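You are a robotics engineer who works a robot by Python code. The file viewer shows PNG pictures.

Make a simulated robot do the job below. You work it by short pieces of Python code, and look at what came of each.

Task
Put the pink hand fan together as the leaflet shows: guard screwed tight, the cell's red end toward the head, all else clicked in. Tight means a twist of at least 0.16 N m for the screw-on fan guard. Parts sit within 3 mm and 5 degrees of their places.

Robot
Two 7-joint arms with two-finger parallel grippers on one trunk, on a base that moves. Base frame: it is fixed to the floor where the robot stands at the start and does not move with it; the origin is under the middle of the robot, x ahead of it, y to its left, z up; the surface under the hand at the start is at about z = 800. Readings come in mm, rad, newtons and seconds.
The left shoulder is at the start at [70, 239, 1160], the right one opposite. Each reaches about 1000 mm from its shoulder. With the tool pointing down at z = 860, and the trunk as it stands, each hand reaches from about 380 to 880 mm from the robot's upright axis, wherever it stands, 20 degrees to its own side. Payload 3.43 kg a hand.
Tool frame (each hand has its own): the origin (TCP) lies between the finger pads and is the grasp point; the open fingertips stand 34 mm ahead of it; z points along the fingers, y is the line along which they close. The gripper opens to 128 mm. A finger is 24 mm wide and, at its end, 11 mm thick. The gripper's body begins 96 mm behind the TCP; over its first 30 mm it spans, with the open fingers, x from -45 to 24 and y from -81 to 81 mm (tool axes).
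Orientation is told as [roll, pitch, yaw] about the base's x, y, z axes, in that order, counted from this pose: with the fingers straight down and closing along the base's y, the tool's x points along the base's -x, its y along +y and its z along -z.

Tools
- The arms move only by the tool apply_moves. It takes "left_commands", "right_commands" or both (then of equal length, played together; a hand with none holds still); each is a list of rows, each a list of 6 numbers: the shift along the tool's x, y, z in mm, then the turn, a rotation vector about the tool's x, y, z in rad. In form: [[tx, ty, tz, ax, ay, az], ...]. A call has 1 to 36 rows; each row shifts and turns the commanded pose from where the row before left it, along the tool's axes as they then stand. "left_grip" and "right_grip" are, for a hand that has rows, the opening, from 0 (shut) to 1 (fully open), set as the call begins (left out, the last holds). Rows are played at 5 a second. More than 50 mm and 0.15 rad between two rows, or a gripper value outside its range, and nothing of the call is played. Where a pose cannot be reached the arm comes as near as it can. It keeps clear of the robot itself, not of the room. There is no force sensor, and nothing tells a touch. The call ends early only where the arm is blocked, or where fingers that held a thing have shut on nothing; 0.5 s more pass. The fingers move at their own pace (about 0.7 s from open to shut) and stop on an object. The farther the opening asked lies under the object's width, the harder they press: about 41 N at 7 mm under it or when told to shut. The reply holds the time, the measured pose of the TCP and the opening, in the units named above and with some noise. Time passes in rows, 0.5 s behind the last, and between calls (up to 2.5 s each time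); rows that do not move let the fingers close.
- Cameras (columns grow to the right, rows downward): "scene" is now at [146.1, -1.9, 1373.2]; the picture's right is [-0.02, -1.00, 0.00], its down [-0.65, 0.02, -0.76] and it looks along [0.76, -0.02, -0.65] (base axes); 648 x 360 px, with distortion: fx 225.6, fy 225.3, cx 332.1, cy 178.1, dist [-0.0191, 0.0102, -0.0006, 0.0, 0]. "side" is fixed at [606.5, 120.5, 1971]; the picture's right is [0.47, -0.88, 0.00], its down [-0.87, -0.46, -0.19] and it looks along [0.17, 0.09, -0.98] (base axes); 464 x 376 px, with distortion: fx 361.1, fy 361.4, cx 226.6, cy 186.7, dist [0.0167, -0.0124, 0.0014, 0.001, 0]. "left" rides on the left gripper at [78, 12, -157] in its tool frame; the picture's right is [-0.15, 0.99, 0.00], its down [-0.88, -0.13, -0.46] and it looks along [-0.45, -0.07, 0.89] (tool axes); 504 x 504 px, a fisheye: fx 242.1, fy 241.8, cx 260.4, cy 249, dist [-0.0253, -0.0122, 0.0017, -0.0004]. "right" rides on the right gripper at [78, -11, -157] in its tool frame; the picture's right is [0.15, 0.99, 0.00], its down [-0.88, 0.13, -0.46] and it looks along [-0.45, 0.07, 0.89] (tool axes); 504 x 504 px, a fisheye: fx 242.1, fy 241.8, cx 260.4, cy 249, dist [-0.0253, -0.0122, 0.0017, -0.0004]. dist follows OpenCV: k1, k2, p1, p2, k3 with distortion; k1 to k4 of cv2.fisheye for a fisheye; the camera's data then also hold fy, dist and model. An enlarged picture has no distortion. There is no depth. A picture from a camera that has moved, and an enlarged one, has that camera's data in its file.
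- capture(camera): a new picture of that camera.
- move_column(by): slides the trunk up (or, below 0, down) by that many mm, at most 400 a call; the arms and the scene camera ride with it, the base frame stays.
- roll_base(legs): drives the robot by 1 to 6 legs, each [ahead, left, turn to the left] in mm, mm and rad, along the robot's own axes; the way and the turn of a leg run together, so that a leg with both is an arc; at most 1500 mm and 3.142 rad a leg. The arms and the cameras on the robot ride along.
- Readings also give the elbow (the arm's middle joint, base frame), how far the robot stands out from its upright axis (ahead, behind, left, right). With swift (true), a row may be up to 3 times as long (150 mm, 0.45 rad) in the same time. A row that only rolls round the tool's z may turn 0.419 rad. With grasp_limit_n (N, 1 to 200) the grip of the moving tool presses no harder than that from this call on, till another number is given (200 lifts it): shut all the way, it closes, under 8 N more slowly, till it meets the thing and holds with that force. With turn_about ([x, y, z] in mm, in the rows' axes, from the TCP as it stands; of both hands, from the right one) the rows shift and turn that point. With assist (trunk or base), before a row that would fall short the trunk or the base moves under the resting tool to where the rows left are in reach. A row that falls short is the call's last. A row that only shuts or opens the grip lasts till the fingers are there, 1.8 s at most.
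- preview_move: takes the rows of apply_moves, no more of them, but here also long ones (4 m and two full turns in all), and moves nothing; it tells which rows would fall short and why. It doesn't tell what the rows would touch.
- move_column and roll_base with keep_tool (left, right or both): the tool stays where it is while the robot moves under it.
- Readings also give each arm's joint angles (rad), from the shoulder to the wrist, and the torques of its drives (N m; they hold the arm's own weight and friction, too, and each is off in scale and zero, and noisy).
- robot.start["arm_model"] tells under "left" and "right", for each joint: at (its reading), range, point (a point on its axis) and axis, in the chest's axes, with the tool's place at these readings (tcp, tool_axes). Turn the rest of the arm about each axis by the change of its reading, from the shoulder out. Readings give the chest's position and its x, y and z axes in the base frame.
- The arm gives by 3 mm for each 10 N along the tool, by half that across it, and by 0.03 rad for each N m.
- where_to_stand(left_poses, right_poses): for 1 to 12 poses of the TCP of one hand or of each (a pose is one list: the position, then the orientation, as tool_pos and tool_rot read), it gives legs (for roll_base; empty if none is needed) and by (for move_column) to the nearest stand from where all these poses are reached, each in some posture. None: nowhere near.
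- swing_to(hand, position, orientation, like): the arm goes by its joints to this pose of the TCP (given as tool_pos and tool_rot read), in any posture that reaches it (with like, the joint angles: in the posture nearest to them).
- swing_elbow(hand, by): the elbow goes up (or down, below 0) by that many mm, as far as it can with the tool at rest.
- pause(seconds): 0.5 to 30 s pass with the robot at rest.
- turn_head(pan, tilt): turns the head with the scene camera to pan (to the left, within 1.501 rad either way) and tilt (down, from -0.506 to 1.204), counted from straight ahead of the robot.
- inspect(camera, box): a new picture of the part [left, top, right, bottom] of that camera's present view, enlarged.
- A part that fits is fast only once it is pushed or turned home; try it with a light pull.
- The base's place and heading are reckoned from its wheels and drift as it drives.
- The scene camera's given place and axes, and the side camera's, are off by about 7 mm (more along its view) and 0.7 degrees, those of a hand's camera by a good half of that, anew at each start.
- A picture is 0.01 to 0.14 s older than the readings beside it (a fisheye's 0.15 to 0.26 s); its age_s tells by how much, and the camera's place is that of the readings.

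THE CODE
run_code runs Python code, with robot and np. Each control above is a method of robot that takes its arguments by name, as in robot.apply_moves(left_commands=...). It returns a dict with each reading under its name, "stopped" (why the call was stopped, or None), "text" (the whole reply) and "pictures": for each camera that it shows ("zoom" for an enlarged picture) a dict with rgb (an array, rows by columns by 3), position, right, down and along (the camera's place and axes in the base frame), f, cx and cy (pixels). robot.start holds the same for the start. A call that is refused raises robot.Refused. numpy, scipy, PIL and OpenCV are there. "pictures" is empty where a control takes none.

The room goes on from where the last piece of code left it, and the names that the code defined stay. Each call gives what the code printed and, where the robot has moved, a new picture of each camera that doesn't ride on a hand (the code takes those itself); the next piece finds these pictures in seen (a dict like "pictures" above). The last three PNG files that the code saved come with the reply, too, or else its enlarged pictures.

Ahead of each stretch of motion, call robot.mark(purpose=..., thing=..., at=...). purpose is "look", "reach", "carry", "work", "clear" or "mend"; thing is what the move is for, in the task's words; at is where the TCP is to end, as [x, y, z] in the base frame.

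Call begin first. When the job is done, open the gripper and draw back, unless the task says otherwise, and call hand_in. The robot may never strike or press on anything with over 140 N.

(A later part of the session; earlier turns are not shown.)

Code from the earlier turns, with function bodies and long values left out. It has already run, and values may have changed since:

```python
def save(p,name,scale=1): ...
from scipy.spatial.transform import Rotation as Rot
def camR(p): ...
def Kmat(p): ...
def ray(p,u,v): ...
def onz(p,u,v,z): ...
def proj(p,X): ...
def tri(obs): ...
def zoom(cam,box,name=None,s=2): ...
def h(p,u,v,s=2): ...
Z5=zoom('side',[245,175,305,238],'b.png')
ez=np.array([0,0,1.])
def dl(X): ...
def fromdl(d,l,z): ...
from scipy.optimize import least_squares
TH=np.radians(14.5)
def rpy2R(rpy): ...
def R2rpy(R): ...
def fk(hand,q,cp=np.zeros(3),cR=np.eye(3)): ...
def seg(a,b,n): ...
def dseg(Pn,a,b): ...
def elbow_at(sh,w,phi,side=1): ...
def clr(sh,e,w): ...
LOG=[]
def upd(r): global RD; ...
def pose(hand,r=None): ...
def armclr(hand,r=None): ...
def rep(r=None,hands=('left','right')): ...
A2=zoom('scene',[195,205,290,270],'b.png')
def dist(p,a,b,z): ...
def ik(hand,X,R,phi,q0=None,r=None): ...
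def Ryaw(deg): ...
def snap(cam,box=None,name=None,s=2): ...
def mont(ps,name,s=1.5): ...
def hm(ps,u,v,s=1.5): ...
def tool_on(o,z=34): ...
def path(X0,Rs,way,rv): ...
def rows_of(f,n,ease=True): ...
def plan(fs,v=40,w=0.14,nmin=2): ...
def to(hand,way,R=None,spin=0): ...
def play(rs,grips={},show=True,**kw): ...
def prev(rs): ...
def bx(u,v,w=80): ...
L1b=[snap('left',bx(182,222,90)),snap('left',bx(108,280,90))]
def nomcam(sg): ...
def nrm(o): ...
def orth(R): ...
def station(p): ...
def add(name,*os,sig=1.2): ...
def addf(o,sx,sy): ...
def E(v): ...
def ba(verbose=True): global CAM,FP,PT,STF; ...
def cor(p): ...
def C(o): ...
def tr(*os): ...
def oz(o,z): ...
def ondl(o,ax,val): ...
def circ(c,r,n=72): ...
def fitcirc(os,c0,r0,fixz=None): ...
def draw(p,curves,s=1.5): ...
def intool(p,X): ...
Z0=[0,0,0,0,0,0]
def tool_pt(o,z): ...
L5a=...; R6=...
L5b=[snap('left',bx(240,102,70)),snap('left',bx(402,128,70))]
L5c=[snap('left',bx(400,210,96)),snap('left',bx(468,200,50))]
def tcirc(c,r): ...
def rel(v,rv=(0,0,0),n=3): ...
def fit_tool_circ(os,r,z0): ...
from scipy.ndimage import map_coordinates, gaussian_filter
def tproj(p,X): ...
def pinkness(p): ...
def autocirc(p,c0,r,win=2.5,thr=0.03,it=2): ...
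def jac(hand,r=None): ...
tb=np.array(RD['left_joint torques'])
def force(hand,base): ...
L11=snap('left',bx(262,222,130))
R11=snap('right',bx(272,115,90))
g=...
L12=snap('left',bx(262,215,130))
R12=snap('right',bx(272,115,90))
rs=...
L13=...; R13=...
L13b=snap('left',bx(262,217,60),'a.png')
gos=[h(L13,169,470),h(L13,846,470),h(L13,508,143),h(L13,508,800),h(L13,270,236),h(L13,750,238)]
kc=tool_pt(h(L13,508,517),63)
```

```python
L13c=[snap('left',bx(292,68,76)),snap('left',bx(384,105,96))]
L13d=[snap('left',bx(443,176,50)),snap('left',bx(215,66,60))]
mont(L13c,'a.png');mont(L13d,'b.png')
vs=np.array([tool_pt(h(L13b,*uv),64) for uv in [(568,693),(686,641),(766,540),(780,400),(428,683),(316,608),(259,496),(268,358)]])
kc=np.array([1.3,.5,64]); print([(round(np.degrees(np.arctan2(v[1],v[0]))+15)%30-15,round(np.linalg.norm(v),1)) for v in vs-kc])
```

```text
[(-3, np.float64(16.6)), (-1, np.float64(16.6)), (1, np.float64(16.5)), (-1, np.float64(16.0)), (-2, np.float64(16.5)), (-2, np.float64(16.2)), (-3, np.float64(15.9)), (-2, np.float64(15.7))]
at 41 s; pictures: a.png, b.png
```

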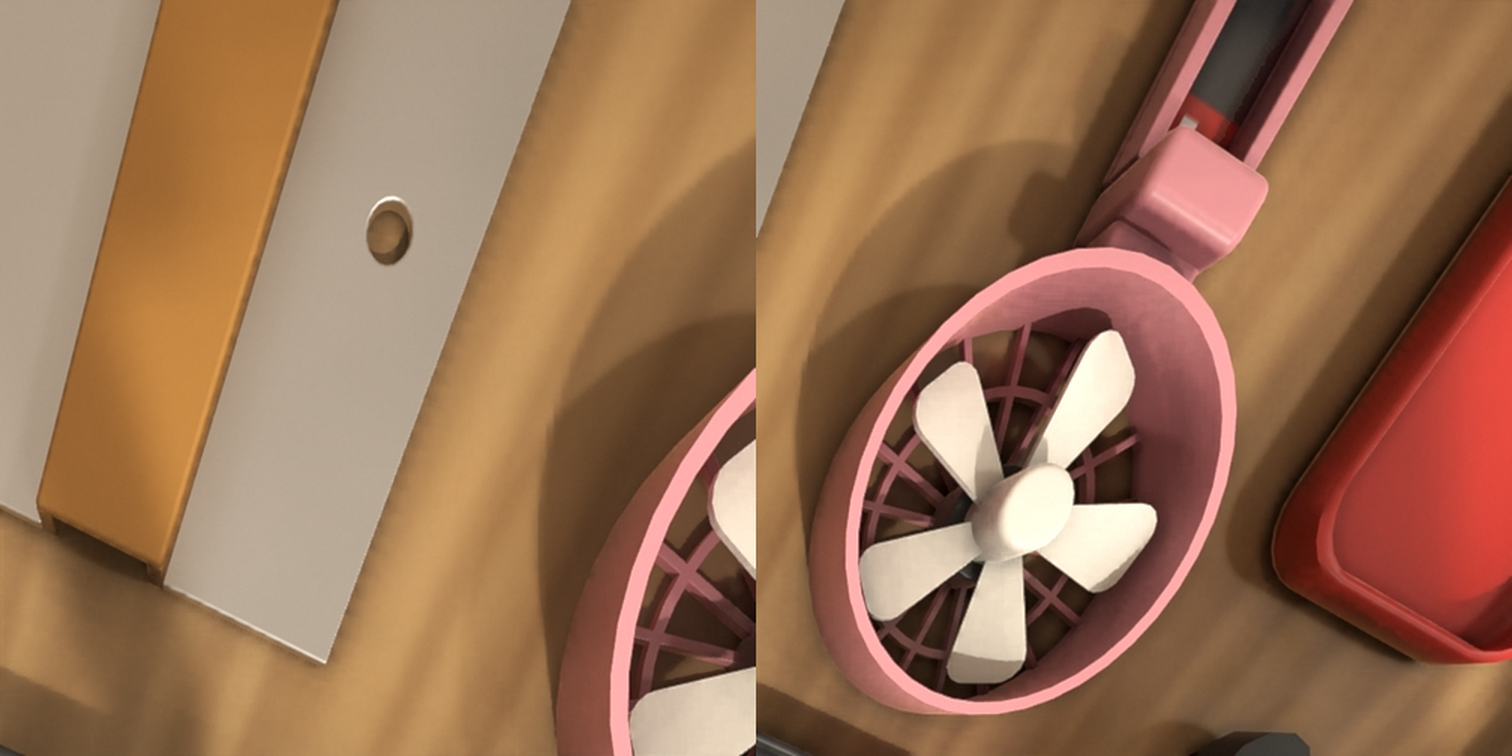

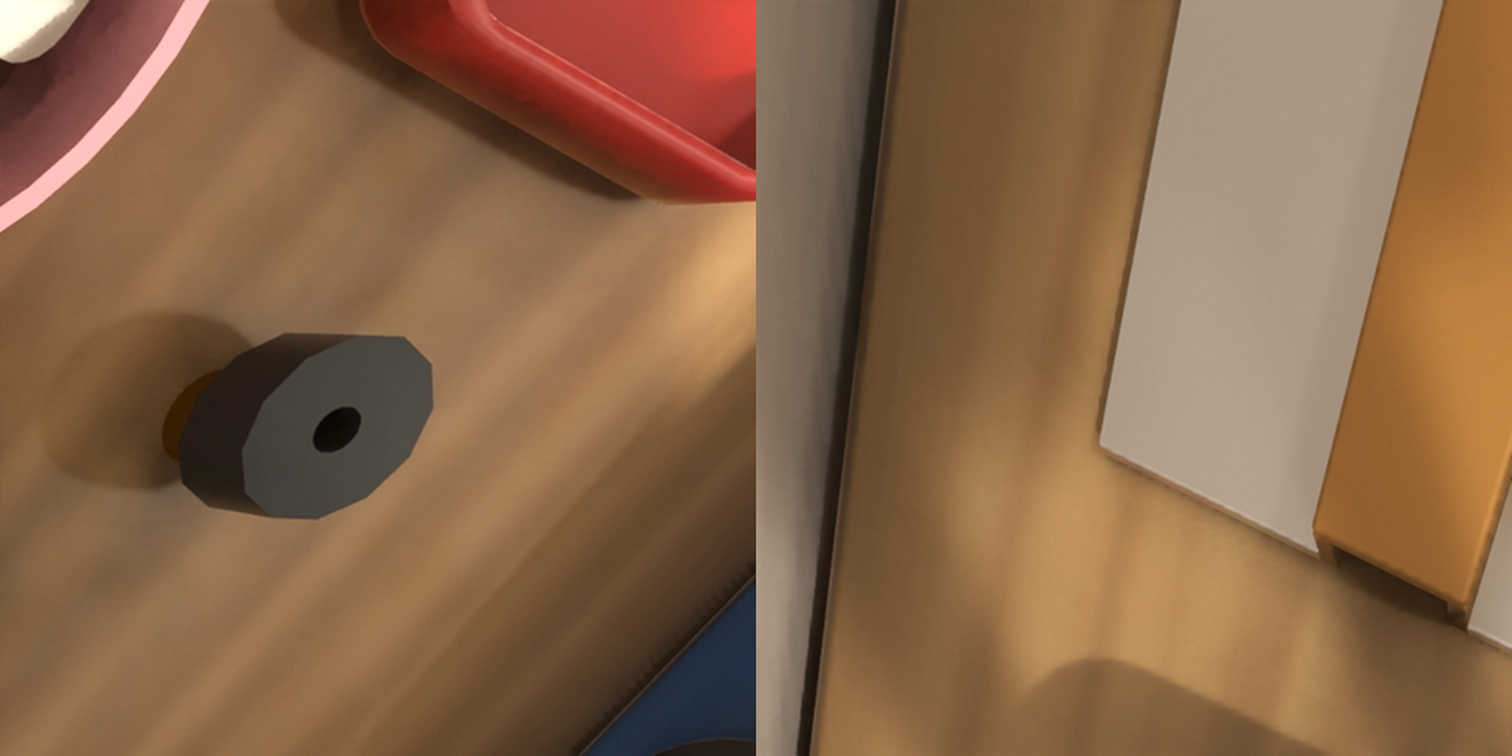

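```python
add('hole1',hm(L13c,389,230)); add('pl_c1',hm(L13c,327,661)); add('pl_c4',hm(L13d,1099,445)); add('nut',hm(L13d,337,429))
ba(False)
STF[station(R13)]=STF[station(R6)]
print('hub top',tr(hm(L13c,1039,508),h(R13,552,417)))
ring2=fitcirc([hm(L13c,1110,247),hm(L13c,1236,410),hm(L13c,970,715),hm(L13c,845,560),hm(L13c,945,325),hm(L13c,1155,620),h(R13,163,400),h(R13,923,475),h(R13,520,97),h(R13,575,787)],PT['shaft3'],46)
Xs,Rs=STF[station(L13)]; print(dl(Xs),R2rpy(Rs)); kv=intool(L13,PT['knob']); print(kv,fit_tool_circ(gos,50,71))
yaw=np.degrees(R2rpy(Rs)[2]-TH)+16.6
Rt=Ryaw(yaw); Xt=PT['knob']+ez*(34-7.8)
rows=rel(Rs.T@(Xt-Xs),Rot.from_matrix(Rs.T@Rt).as_rotvec(),n=4)+[Z0]; print(Rs.T@(Xt-Xs))
play({'left':rows})
L14=snap('left',bx(262,228,150),'a.png'); c=autocirc(L14,[0,0,35],50); autocirc(L13,[1.3,.5,71],50)
```

```text
rms 0.3 0.7 pad [11.773  0.862 33.959]
left [  73.141    9.642 -153.243] +- [0.514 0.36  0.624] rot [ 0.001 -0.004  0.006] +- [0.002 0.002 0.001]
right [  80.992  -12.392 -153.977] +- [0.459 0.432 0.64 ] rot [ 0.004  0.002 -0.01 ] +- [0.002 0.002 0.001]
hub top (array([ 769.3, -319.9,  829.6]), [0.38, 0.38])
circle [ 769.28 -319.99  827.5 ] r 46.22 res 0.59
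[ 838.785 -166.024  890.853] [-0.003  0.007  2.351]
[ 1.292  0.646 62.675] (array([ 1.373,  0.54 , 70.821]), np.float64(0.17))
[ 1.485  0.576 36.475]
t 42.6 stopped None base [164.0, -269.1, 0.074] chest [169.2, -263.7, 1336.0]
left pos [854.3, 46.5, 854.2] dl [ 838.7 -168.9  854.2] rot [0.004, -0.01, 2.638] w 50.3 clr,phi (132, 30)
   q [1.471, 0.447, -2.149, 1.122, -1.361, 0.981, 0.058] tau [39.45, -0.25, 10.33, -3.29, -0.12, -0.07, -0.11]
circle in tool [ 0.17 -0.8  35.32] n 142 med 0.11
circle in tool [ 1.77  0.61 69.97] n 146 med 0.15
at 43 s; pictures: scene, side, a.png
```

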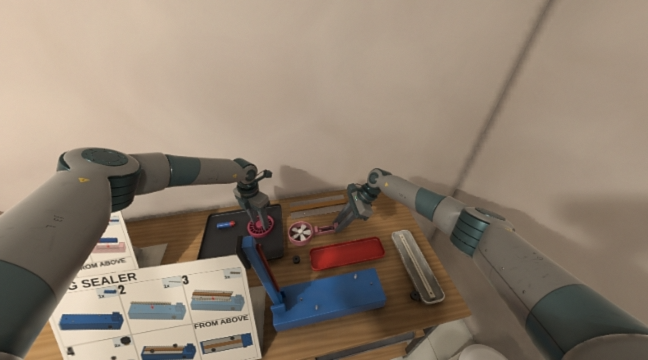

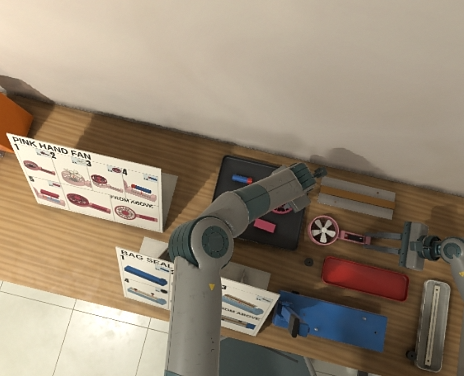

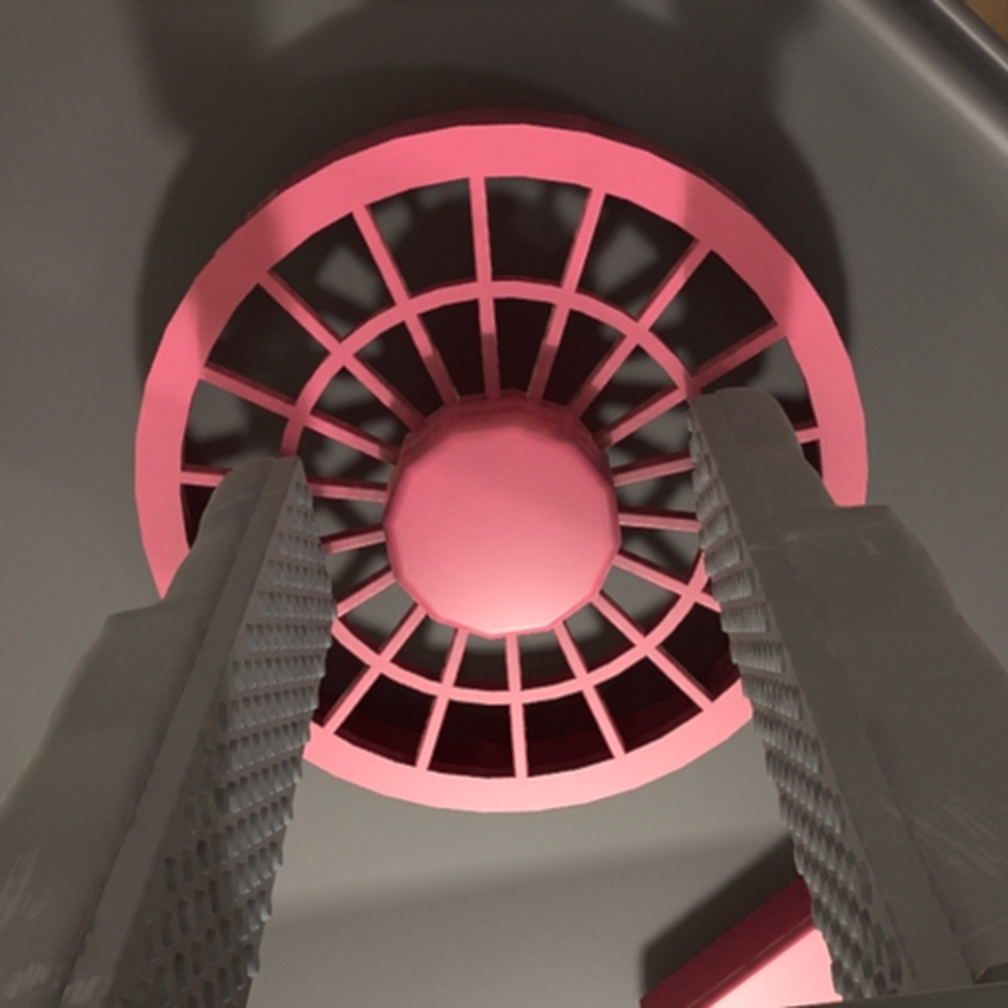

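```python
play({'left':[Z0]},{'left':0},grasp_limit_n=15)
L15=snap('left',bx(262,228,150)); c=autocirc(L15,[0,0,35],50)
RC=ring2[:3].copy()
robot.mark(purpose='carry',thing='fan guard onto the fan head',at=(RC+ez*42).round().tolist())
rs=plan({'left':to('left',[fromdl(838,-171,880),fromdl(828,-195,905),fromdl(785,-290,910),fromdl(769.3,-320,895)],Ryaw(270),spin=270-136.6)},w=0.148)
rs['left']+=[Z0]
if 25<RD['left_grip_width']<34 and prev(rs):
    play(rs); rep(hands=['right'])
    L16=snap('left',bx(262,222,160),'a.png'); c=autocirc(L16,[0,0,35],50); R16=snap('right',bx(272,105,110),'b.png'); L16f=snap('left',None,'c.png')
```

```text
t 44.8 stopped None base [164.0, -269.2, 0.074] chest [169.3, -263.6, 1336.0]
left pos [854.3, 46.6, 853.7] dl [ 838.8 -168.8  853.7] rot [0.005, -0.008, 2.638] w 30.4 clr,phi (131, 30)
   q [1.47, 0.447, -2.147, 1.122, -1.363, 0.979, 0.058] tau [40.94, 0.79, 11.05, -3.12, 0.03, 0.12, -0.07]
circle in tool [ 0.16 -0.05 34.54] n 123 med 0.15
every row is in reach
t 49.5 stopped None base [164.0, -269.2, 0.074] chest [169.5, -265.2, 1333.2]
left pos [826.1, -118.0, 894.6] dl [ 770.2 -321.1  894.6] rot [-0.001, -0.001, -1.321] w 30.4 clr,phi (117, 32)
   q [1.587, 0.248, -2.204, 1.332, -1.388, 0.963, 2.77] tau [39.42, -0.59, 11.31, -2.92, 0.05, 0.01, -0.05]
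t 49.5 stopped None base [164.0, -269.2, 0.074] chest [169.5, -265.2, 1333.2]
right pos [866.5, -269.5, 840.1] dl [ 771.4 -477.9  840.1] rot [0.004, 0.611, -1.312] w 26.1 clr,phi (378, -18)
   q [1.028, 0.323, -1.278, 0.929, -1.436, 1.154, -1.37] tau [27.44, 1.26, 6.25, 2.31, 0.72, -0.33, 0.24]
circle in tool [-0.23 -0.19 35.28] n 136 med 0.13
at 50 s; pictures: scene, side, a.png, b.png, c.png
```

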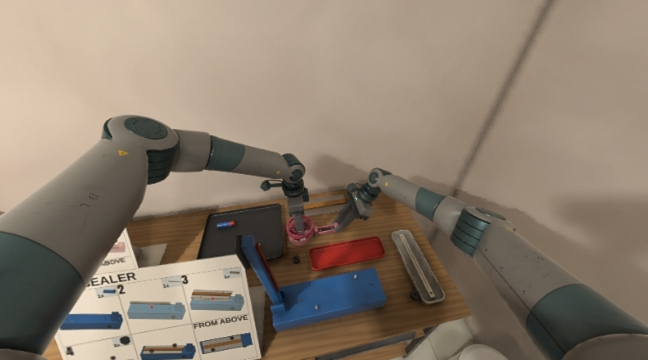

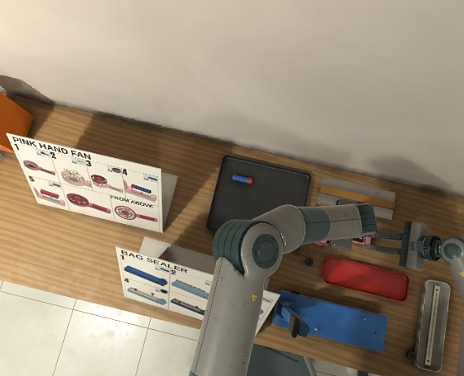

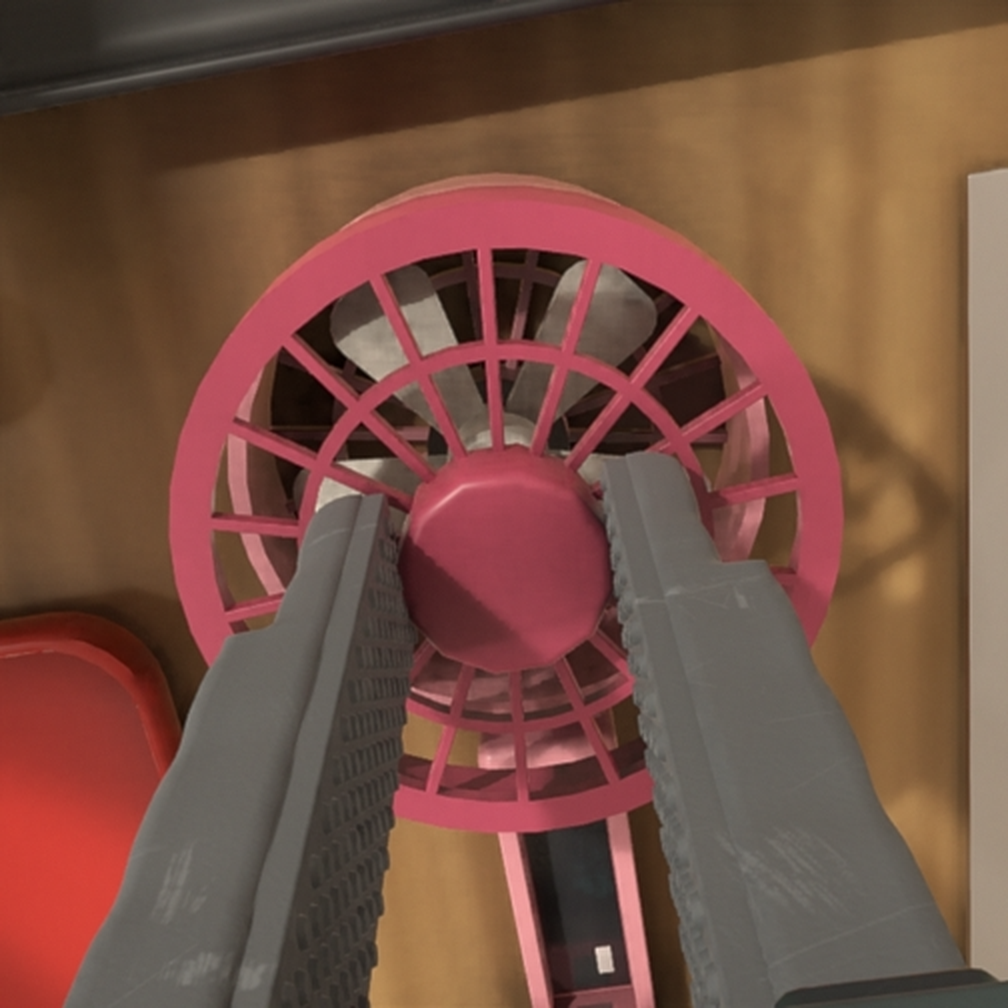

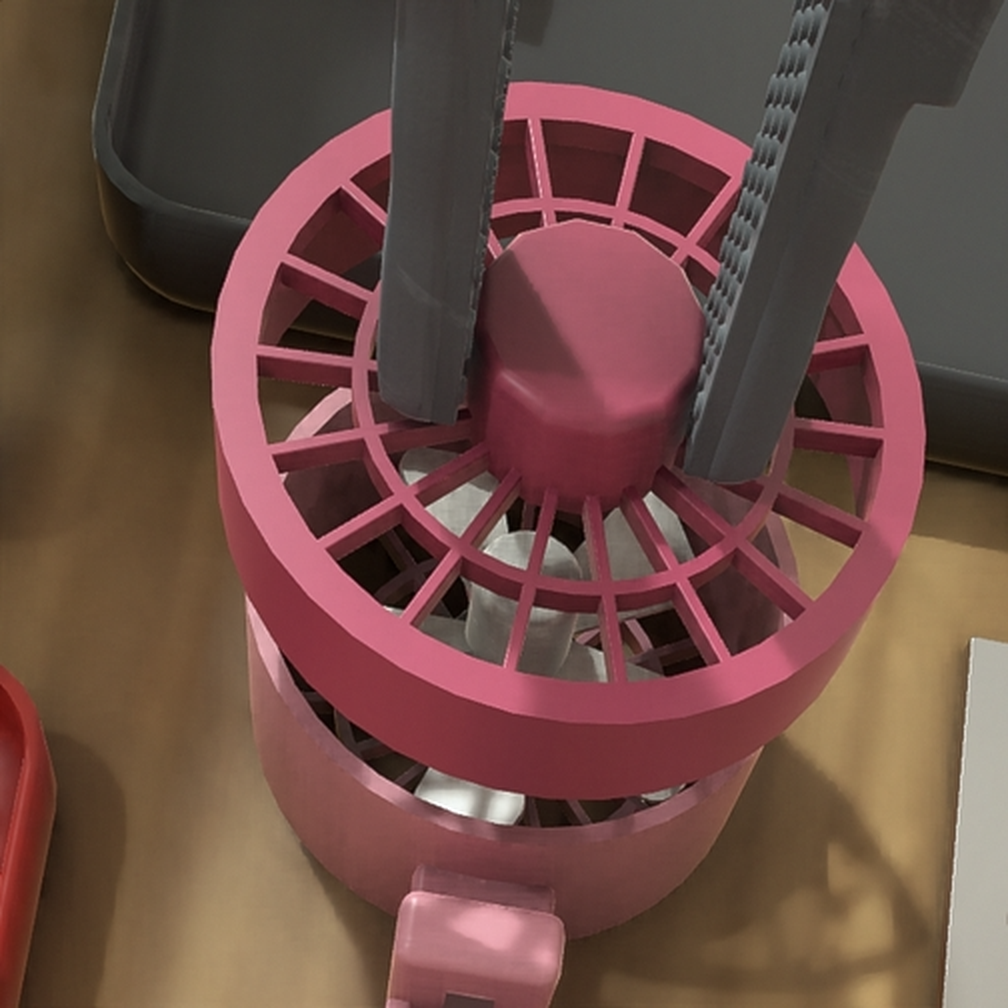

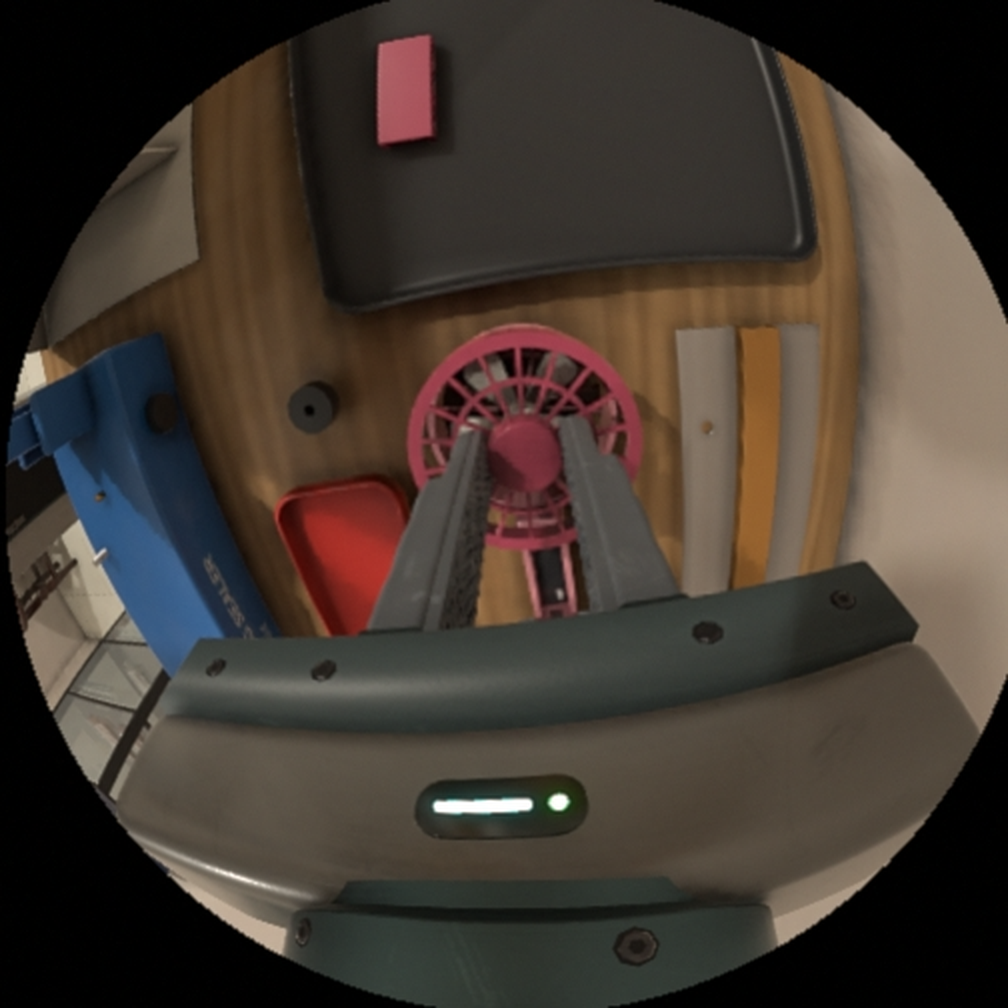

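```python
L16c=[snap('left',bx(155,203,60)),snap('left',bx(372,190,84))]
L16d=[snap('left',bx(204,46,70)),snap('left',bx(275,285,60))]
mont(L16c,'a.png');mont(L16d,'b.png')
def fanfit(os,r,z0):
    rs=[]
    for o in os:
        X,R=STF[station(R6)]; q=dict(o[0]); Rc=R@CAM['right'][1]; q.update(position=X+R@CAM['right'][0],right=Rc[:,0],down=Rc[:,1],along=Rc[:,2]); rs.append(ray(q,o[1],o[2]))
    s=least_squares(lambda x:[np.linalg.norm((o+d*(x[2]-o[2])/d[2])[:2]-x[:2])-r for o,d in rs],np.r_[RC[:2],z0]); return dl(s.x).round(2),np.abs(s.fun).max().round(2)
print('ring',fanfit([h(R13,163,400),h(R13,923,475),h(R13,520,97),h(R13,575,787)],46.1,828))
print('guard',fanfit([h(R16,211,355),h(R16,926,435),h(R16,550,82),h(R16,610,721),h(R16,300,575),h(R16,800,655)],50,860))
print('ring in left tool',fit_tool_circ([h(L16,226,460),h(L16,238,540),h(L16,770,445),h(L16,756,535),h(L16,238,400),h(L16,266,592)],46.1,67), intool(L16,RC))
print('guard in left tool',fit_tool_circ([h(L16,169,520),h(L16,843,505),h(L16,505,199),h(L16,510,834),h(L16,205,660),h(L16,808,655)],50,35))
```

```text
ring (array([ 769.73, -320.56,  827.94]), np.float64(0.01))
guard (array([ 770.6 , -320.01,  859.99]), np.float64(0.79))
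ring in left tool (array([-0.892, -1.261, 68.299]), np.float64(0.44)) [ 0.835 -0.482 67.393]
guard in left tool (array([-0.56 , -0.152, 35.486]), np.float64(0.08))
at 50 s; pictures: a.png, b.png
```

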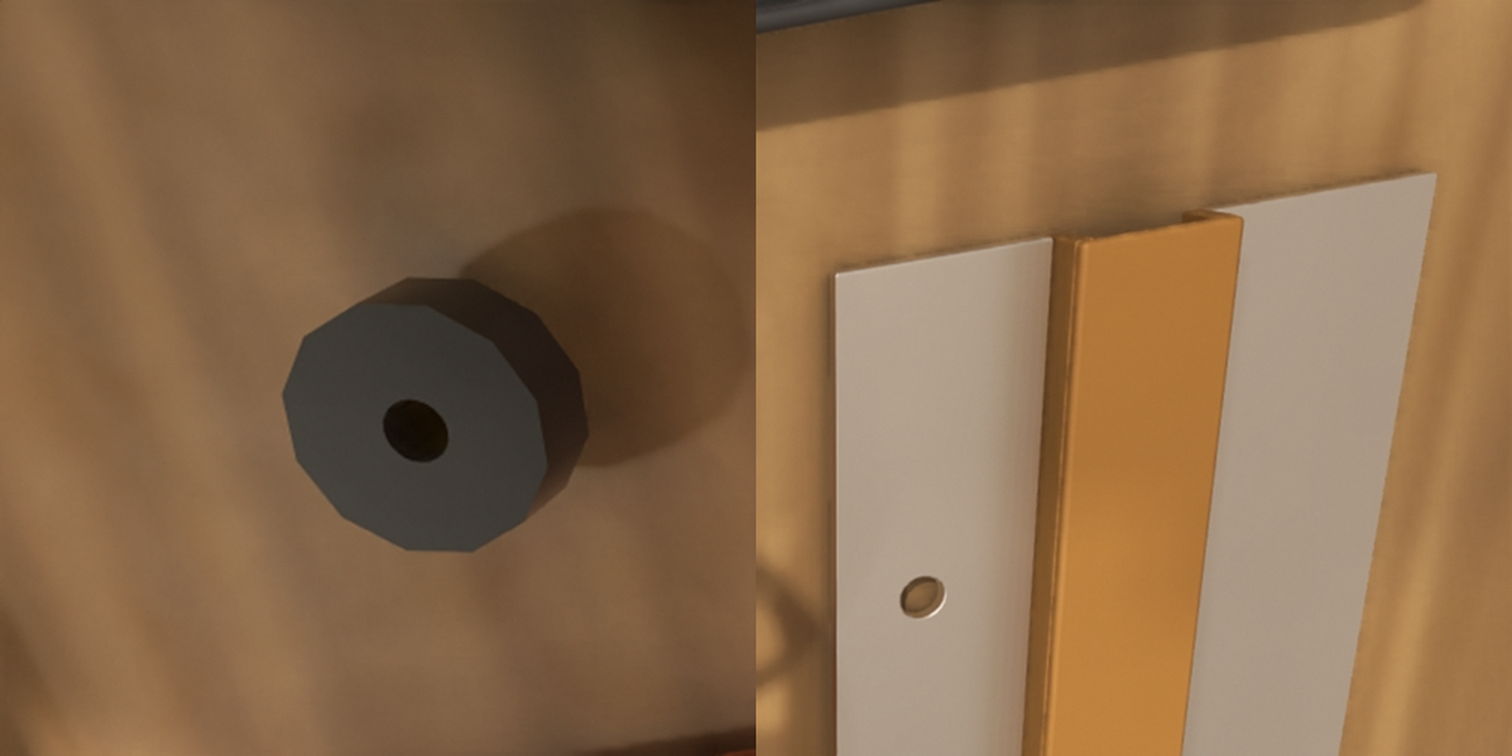

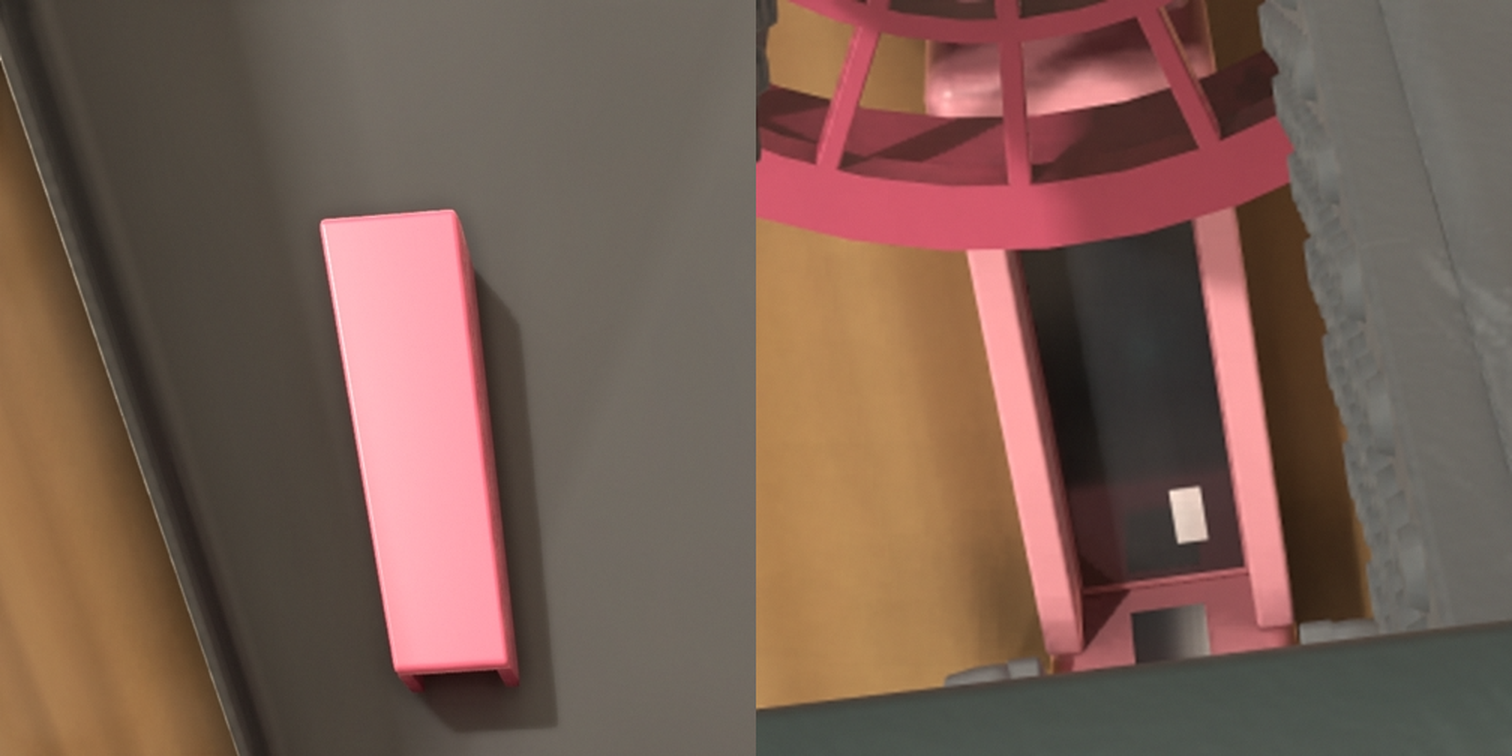

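```python
add('nut',hm(L16c,416,430)); add('hole1',hm(L16c,923,597)); add('pl_c1',hm(L16c,835,272)); add('pl_c4',hm(L16c,1437,172))
add('cov_nl',hm(L16d,320,221),sig=3);add('cov_fl',hm(L16d,456,209),sig=3);add('cov_nr',hm(L16d,394,670),sig=3);add('cov_fr',hm(L16d,505,663),sig=3)
ba(False); RC=fromdl(*fanfit([h(R13,163,400),h(R13,923,475),h(R13,520,97),h(R13,575,787)],46.1,828)[0]); print(dl(RC),intool(L16,RC),R2rpy(STF[station(L16)][1]))
play({'left':rel([-0.3,-1.1,15],n=3)+[Z0]})
L17=snap('left',bx(262,222,160),'a.png'); R17=snap('right',bx(272,110,110),'b.png')
```

```text
rms 0.32 0.69 pad [11.777  0.88  33.938]
left [  73.046    9.681 -153.426] +- [0.481 0.335 0.599] rot [ 0.001 -0.004  0.007] +- [0.002 0.002 0.001]
right [  81.093  -12.332 -154.005] +- [0.447 0.425 0.626] rot [ 0.003  0.002 -0.011] +- [0.002 0.002 0.001]
[ 769.65 -320.56  827.8 ] [ 0.074 -0.556 67.859] [ 0.     0.    -1.322]
t 50.5 stopped None base [164.0, -269.2, 0.074] chest [169.6, -265.2, 1333.2]
left pos [824.2, -118.8, 880.4] dl [ 768.2 -321.4  880.4] rot [0.0, -0.002, -1.321] w 30.4 clr,phi (109, 32)
   q [1.562, 0.239, -2.208, 1.314, -1.398, 0.948, 2.766] tau [38.9, -1.34, 11.12, -3.27, -0.08, 0.01, -0.03]
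at 51 s; pictures: scene, side, a.png, b.png
```

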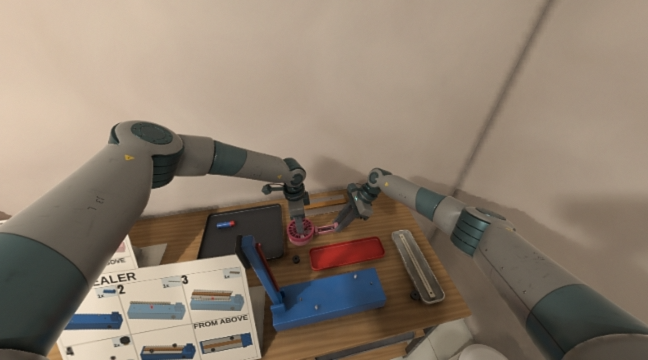

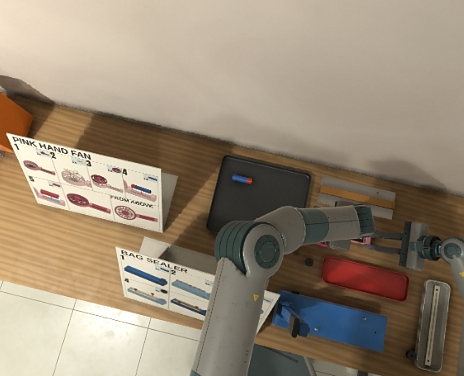

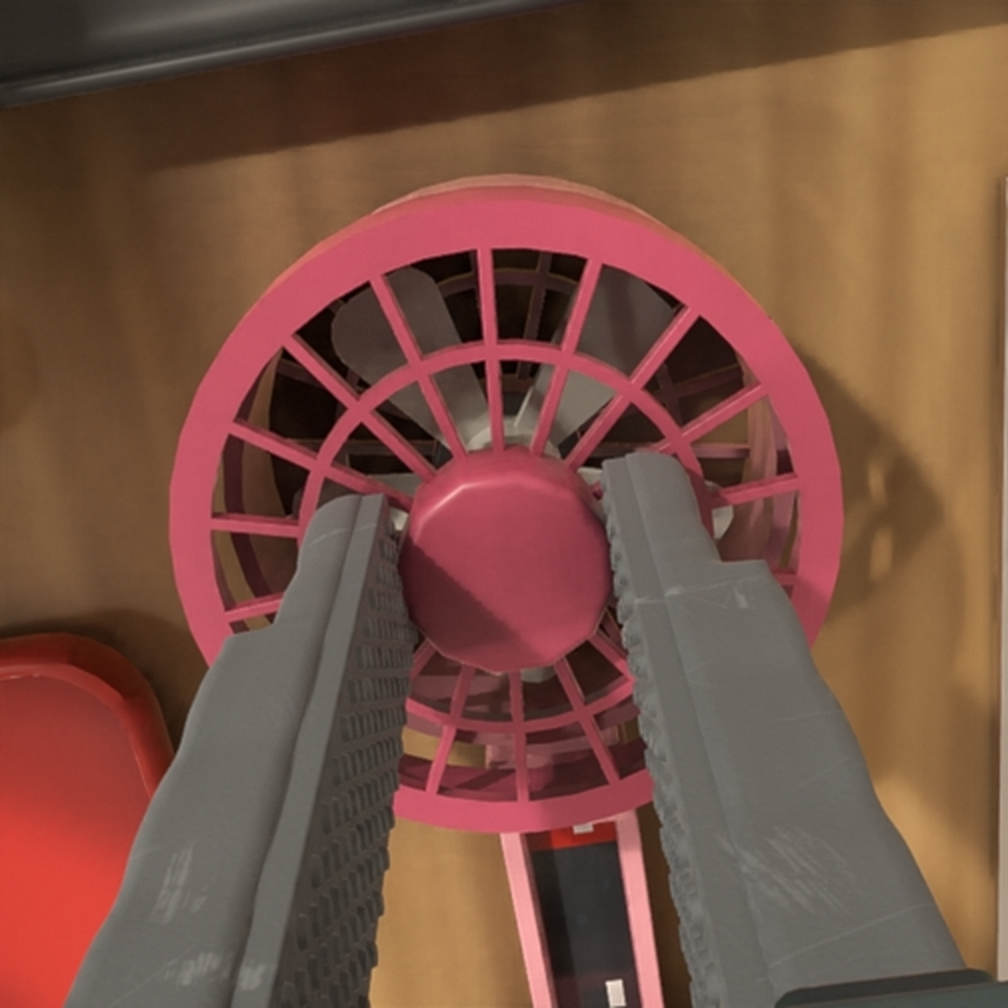

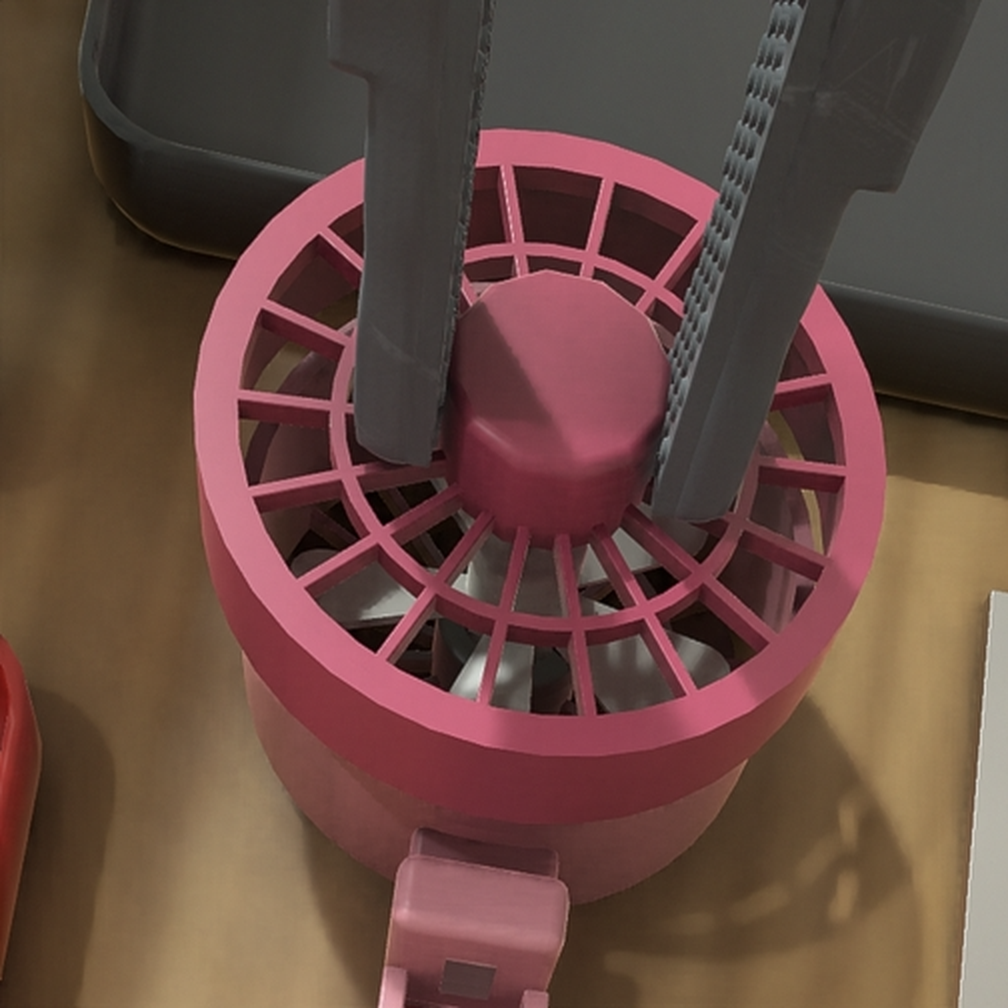

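```python
print('guard',fanfit([h(R17,194,400),h(R17,885,470),h(R17,520,128),h(R17,575,755),h(R17,262,210),h(R17,840,315)],50,846))
print('guard R16',fanfit([h(R16,211,355),h(R16,926,435),h(R16,550,82),h(R16,610,721)],50,860))
print('ring in left tool',fit_tool_circ([h(L17,223,480),h(L17,240,575),h(L17,793,450),h(L17,780,550),h(L17,445,728),h(L17,600,717)],46.1,53), intool(L17,RC))
print(tool_pt(h(L17,615,992),76),tool_pt(h(L16,604,959),91))
def fancam(p):
    X,R=STF[station(R6)]; q=dict(p); Rc=R@CAM['right'][1]; q.update(position=X+R@CAM['right'][0],right=Rc[:,0],down=Rc[:,1],along=Rc[:,2]); return q
def fanondl(o,ax,val):
    c,d=ray(fancam(o[0]),o[1],o[2]); c=dl(c);d=dl(d); return (c+d*(val-c[ax])/d[ax]).round(2)
print(fanondl(h(R17,490,750),1,-370.6),fanondl(h(R17,482,816),1,-370.6))
```

```text
guard (array([ 768.12, -323.18,  848.23]), np.float64(1.07))
guard R16 (array([ 770.6 , -321.31,  860.65]), np.float64(0.05))
ring in left tool (array([ 3.475,  0.671, 54.915]), np.float64(0.79)) [ 0.853  1.487 52.797]
[-120.174    5.745   76.   ] [-122.986    4.112   91.   ]
[ 767.03 -370.6   843.83] [ 767.94 -370.6   829.56]
at 51 s; pictures: none, as the robot has not moved
```

```python
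def edgefit(q,c0,r,wins=(2.5,1.2,0.7),arc=(0,360)):
    a=q['rgb'].astype(float); g=[gaussian_filter(a[...,i],0.7) for i in range(3)]; c=np.array(c0,float)
    for win in wins:
        rs=[]
        for t in np.radians(np.arange(arc[0],arc[1],1.5)):
            rr=np.linspace(r-win-.3,r+win+.3,81); uv=proj(q,c+rr[:,None]*np.array([np.cos(t),np.sin(t),0]))
            if uv.min()<2 or uv.max()>501: continue
            v=np.array([map_coordinates(x,[uv[:,1],uv[:,0]],order=1) for x in g]); dv=-np.gradient(gaussian_filter(v[0],2))/np.linalg.norm(uv[1]-uv[0])
            i=dv[4:-4].argmax()+4
            if dv[i]<3 or v[0,2]<1.25*v[1,2] or i in(4,76): continue
            rs.append(ray(q,*uv[i]))
        O=np.array([x[0] for x in rs]);D=np.array([x[1] for x in rs])
        s=least_squares(lambda x:np.linalg.norm((O+D*((x[2]-O[:,2])/D[:,2])[:,None])[:,:2]-x[:2],axis=1)-r,c,loss='cauchy',f_scale=.15); c=s.x
    return c,len(rs),np.median(np.abs(s.fun)).round(2)
rc,n,m=edgefit(fancam(R13),RC,46.1); print('ring',dl(rc),n,m); RC=rc
def guard(p,z,d0=(0,0)):
    c,n,m=edgefit(fancam(p),np.r_[RC[:2],z]+fromdl(*d0,0),50); print('guard - ring',dl(c-RC).round(2),n,m); return c
guard(R16,860.5,(1,-.5)); c=guard(R17,846,(-1.5,-1))
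c2,n,m=edgefit(cor(L13),g[:3],50); print(dl(c2),n,m); c2,n,m=edgefit(cor(R6),g[:3],50); print(dl(c2),n,m);c2,n,m=edgefit(cor(L5c[0]),g[:3],50); print(dl(c2),n,m)
c2,n,m=edgefit(cor(L16),np.r_[RC[:2],860],50); print(dl(c2-RC),n,m)
```

```text
ring [ 769.645 -320.221  827.394] 240 0.05
guard - ring [ 0.89 -1.47 33.32] 208 0.12
guard - ring [-0.89 -2.73 20.25] 202 0.08
[ 839.282 -167.59   818.939] 194 0.05
[ 838.98  -167.767  818.72 ] 183 0.1
[ 839.146 -168.058  819.284] 240 0.05
[ 0.378 -0.84  32.791] 162 0.1
at 51 s; pictures: none, as the robot has not moved
```

```python
upd(robot.pause(seconds=0.5)); rep(hands=['left'])
L18=snap('left',bx(262,222,160)); R18=snap('right',bx(272,110,110)); c=guard(R18,846.5,(-1,-2))
L18d=snap('left',bx(275,285,60)); mont([L16d[1],L18d],'a.png')
```

```text
t 51.0 stopped None base [164.0, -269.2, 0.074] chest [169.6, -265.2, 1333.2]
left pos [824.5, -119.0, 880.2] dl [ 768.4 -321.6  880.2] rot [0.0, -0.002, -1.321] w 30.4 clr,phi (109, 32)
   q [1.562, 0.239, -2.208, 1.312, -1.398, 0.948, 2.766] tau [40.47, -0.66, 11.49, -2.24, 0.05, 0.04, -0.06]
guard - ring [-0.73 -2.95 17.89] 201 0.08
at 51 s; pictures: scene, side, a.png
```

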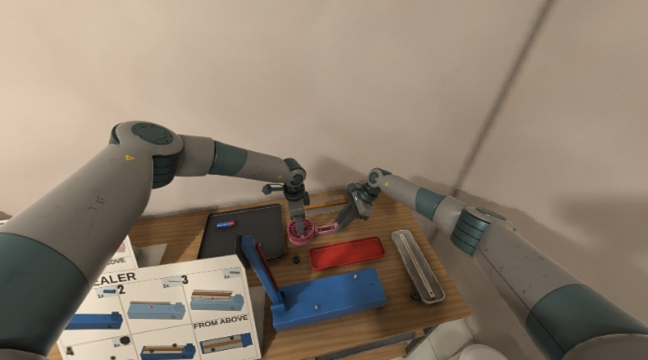

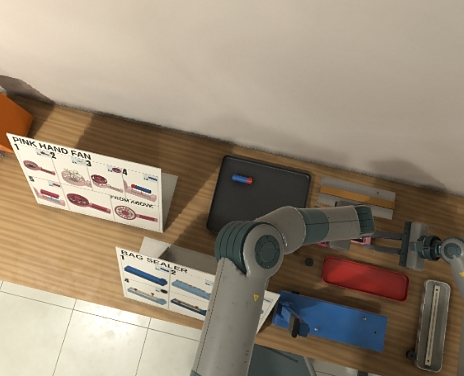

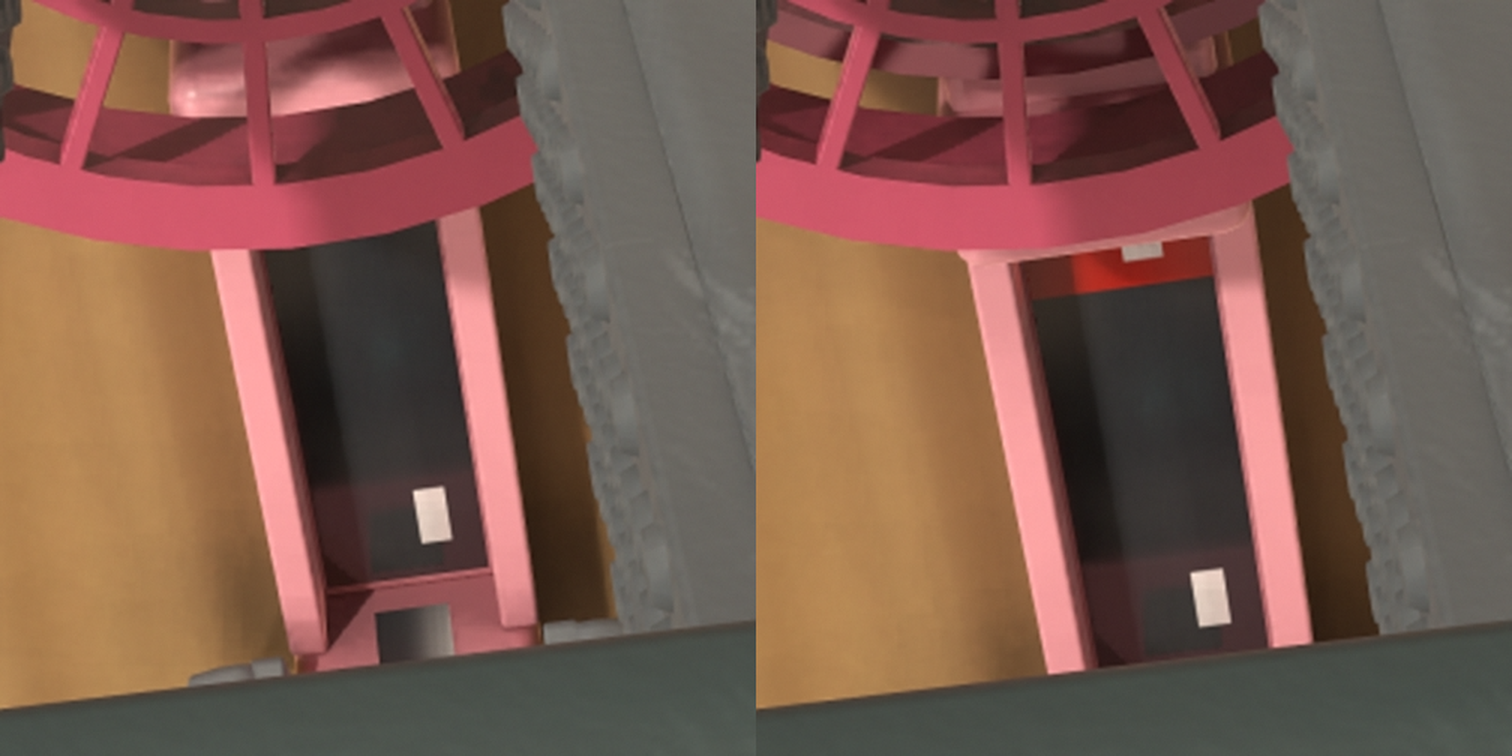

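```python
M=[L16d[1],L18d]
for z in (52.5,53.4):
    print(z,[tool_pt(hm(M,*uv),z).round(2) for uv in [(1060,77),(880,66),(1180,47)]], tool_pt(hm(M,1211,598),z+23.5))
for z in (52.5,53.4):
    xs=[p[0]+np.sqrt(46.1**2-(p[1]-0.7)**2) for p in [tool_pt(hm(M,*uv),z) for uv in [(1060,77),(880,66),(1180,47)]]]; print(xs)
play({'left':rel([1.9,0.7,1.0],n=2)+[Z0,Z0]})
R19=snap('right',bx(272,110,110)); c=guard(R19,844.5,(0,-1)); L19d=snap('left',bx(275,285,60)); mont([R19,L19d],'a.png')
```

```text
52.5 [array([-44.83,  -0.14,  52.5 ]), array([-41.45, -14.91,  52.5 ]), array([-43.52,  10.17,  52.5 ])] [-122.284    5.607   76.   ]
53.4 [array([-45.35,  -0.18,  53.4 ]), array([-41.95, -15.02,  53.4 ]), array([-44.03,  10.17,  53.4 ])] [-123.05     5.591   76.9  ]
[np.float64(1.26169955615903), np.float64(1.9272283129307723), np.float64(1.598443739081418)]
[np.float64(0.7457158211722046), np.float64(1.3879913407429427), np.float64(1.0885502479492573)]
t 51.9 stopped None base [164.0, -269.2, 0.074] chest [169.6, -265.2, 1333.2]
left pos [824.3, -116.0, 879.5] dl [ 769.  -318.7  879.5] rot [0.0, -0.002, -1.321] w 30.4 clr,phi (110, 32)
   q [1.56, 0.243, -2.21, 1.314, -1.401, 0.946, 2.766] tau [39.35, -0.05, 11.09, -2.32, 0.0, -0.02, 0.04]
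guard - ring [-0.13 -1.14 17.53] 203 0.08
at 52 s; pictures: scene, side, a.png
```

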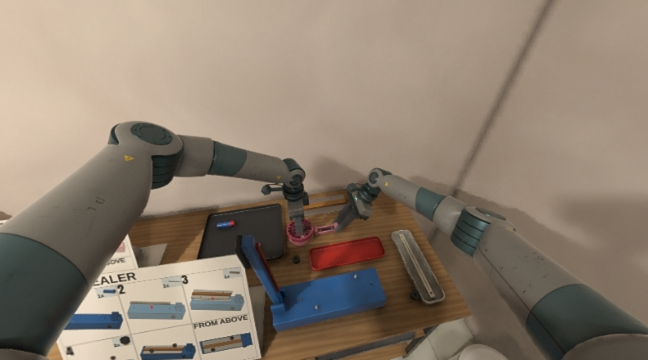

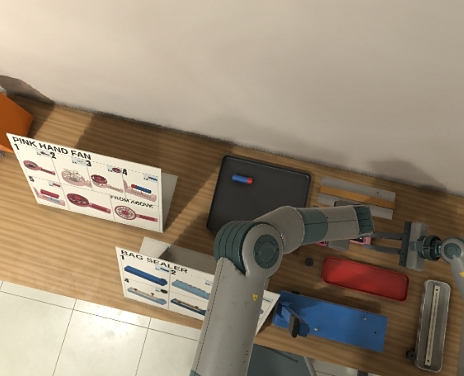

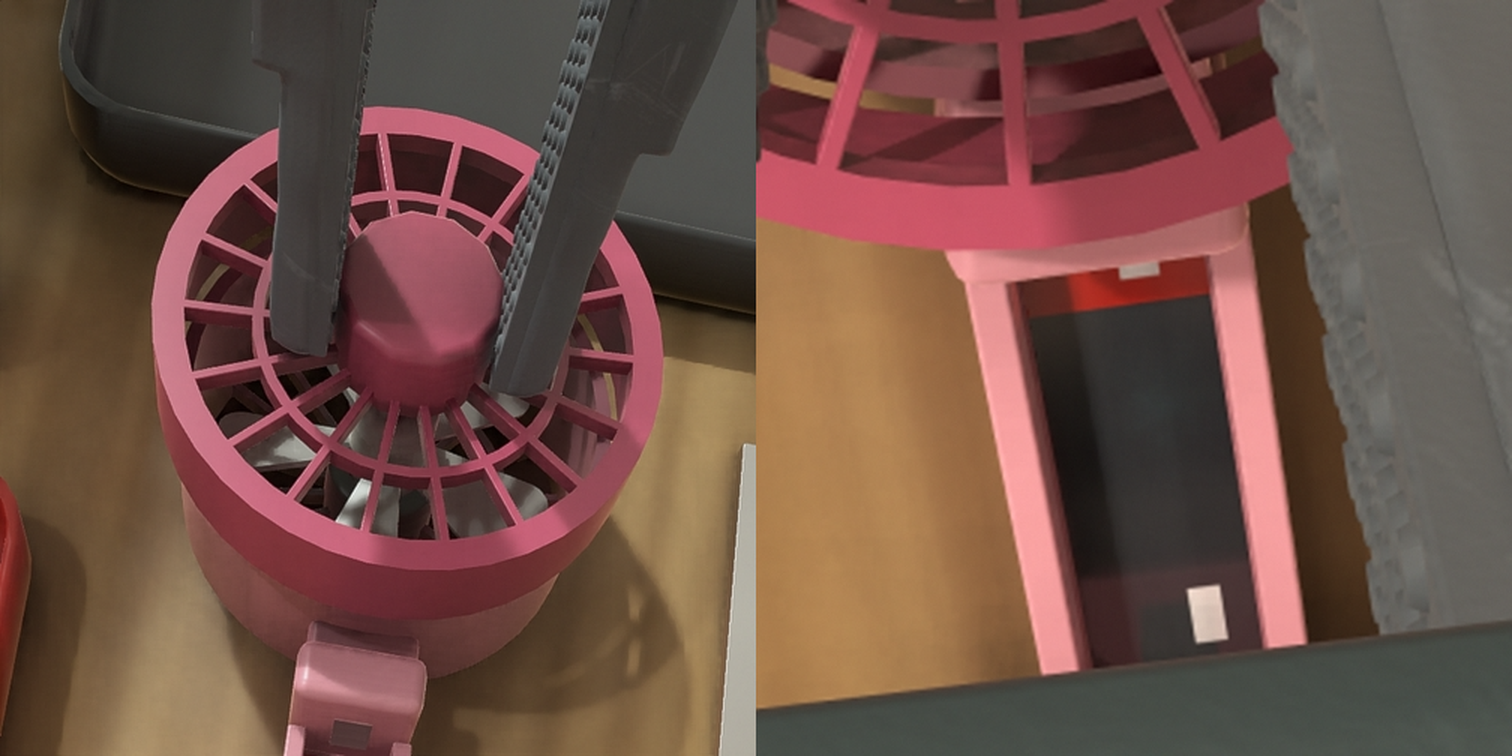

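```python
tb=np.mean([l['left_joint torques'] for l in LOG[-4:]],0); tbR=np.mean([l['right_joint torques'] for l in LOG[-4:]],0)
play({'left':rel([0.2,0.1,7.5],n=4)+[Z0,Z0]}); print('F',force('left',tb))
R20=snap('right',bx(272,110,110)); c=guard(R20,RD['left_tool_pos'][2]-34.6,(0,-1)); L20=snap('left',bx(262,222,160)); autocirc(L20,[0,0,35],50); mont([R20,L20],'a.png')
```

```text
t 53.2 stopped None base [164.0, -269.1, 0.074] chest [169.2, -265.3, 1333.2]
left pos [825.0, -117.3, 873.6] dl [ 769.4 -320.1  873.6] rot [0.002, -0.002, -1.321] w 30.4 clr,phi (107, 32)
   q [1.552, 0.239, -2.21, 1.304, -1.403, 0.942, 2.761] tau [35.8, -1.64, 9.87, -2.02, 0.22, -0.02, -0.02]
F [0.8 0.5 5.6]
guard - ring [-0.06 -0.28 11.9 ] 203 0.05
circle in tool [-0.22 -0.11 35.03] n 137 med 0.06
at 53 s; pictures: scene, side, a.png
```

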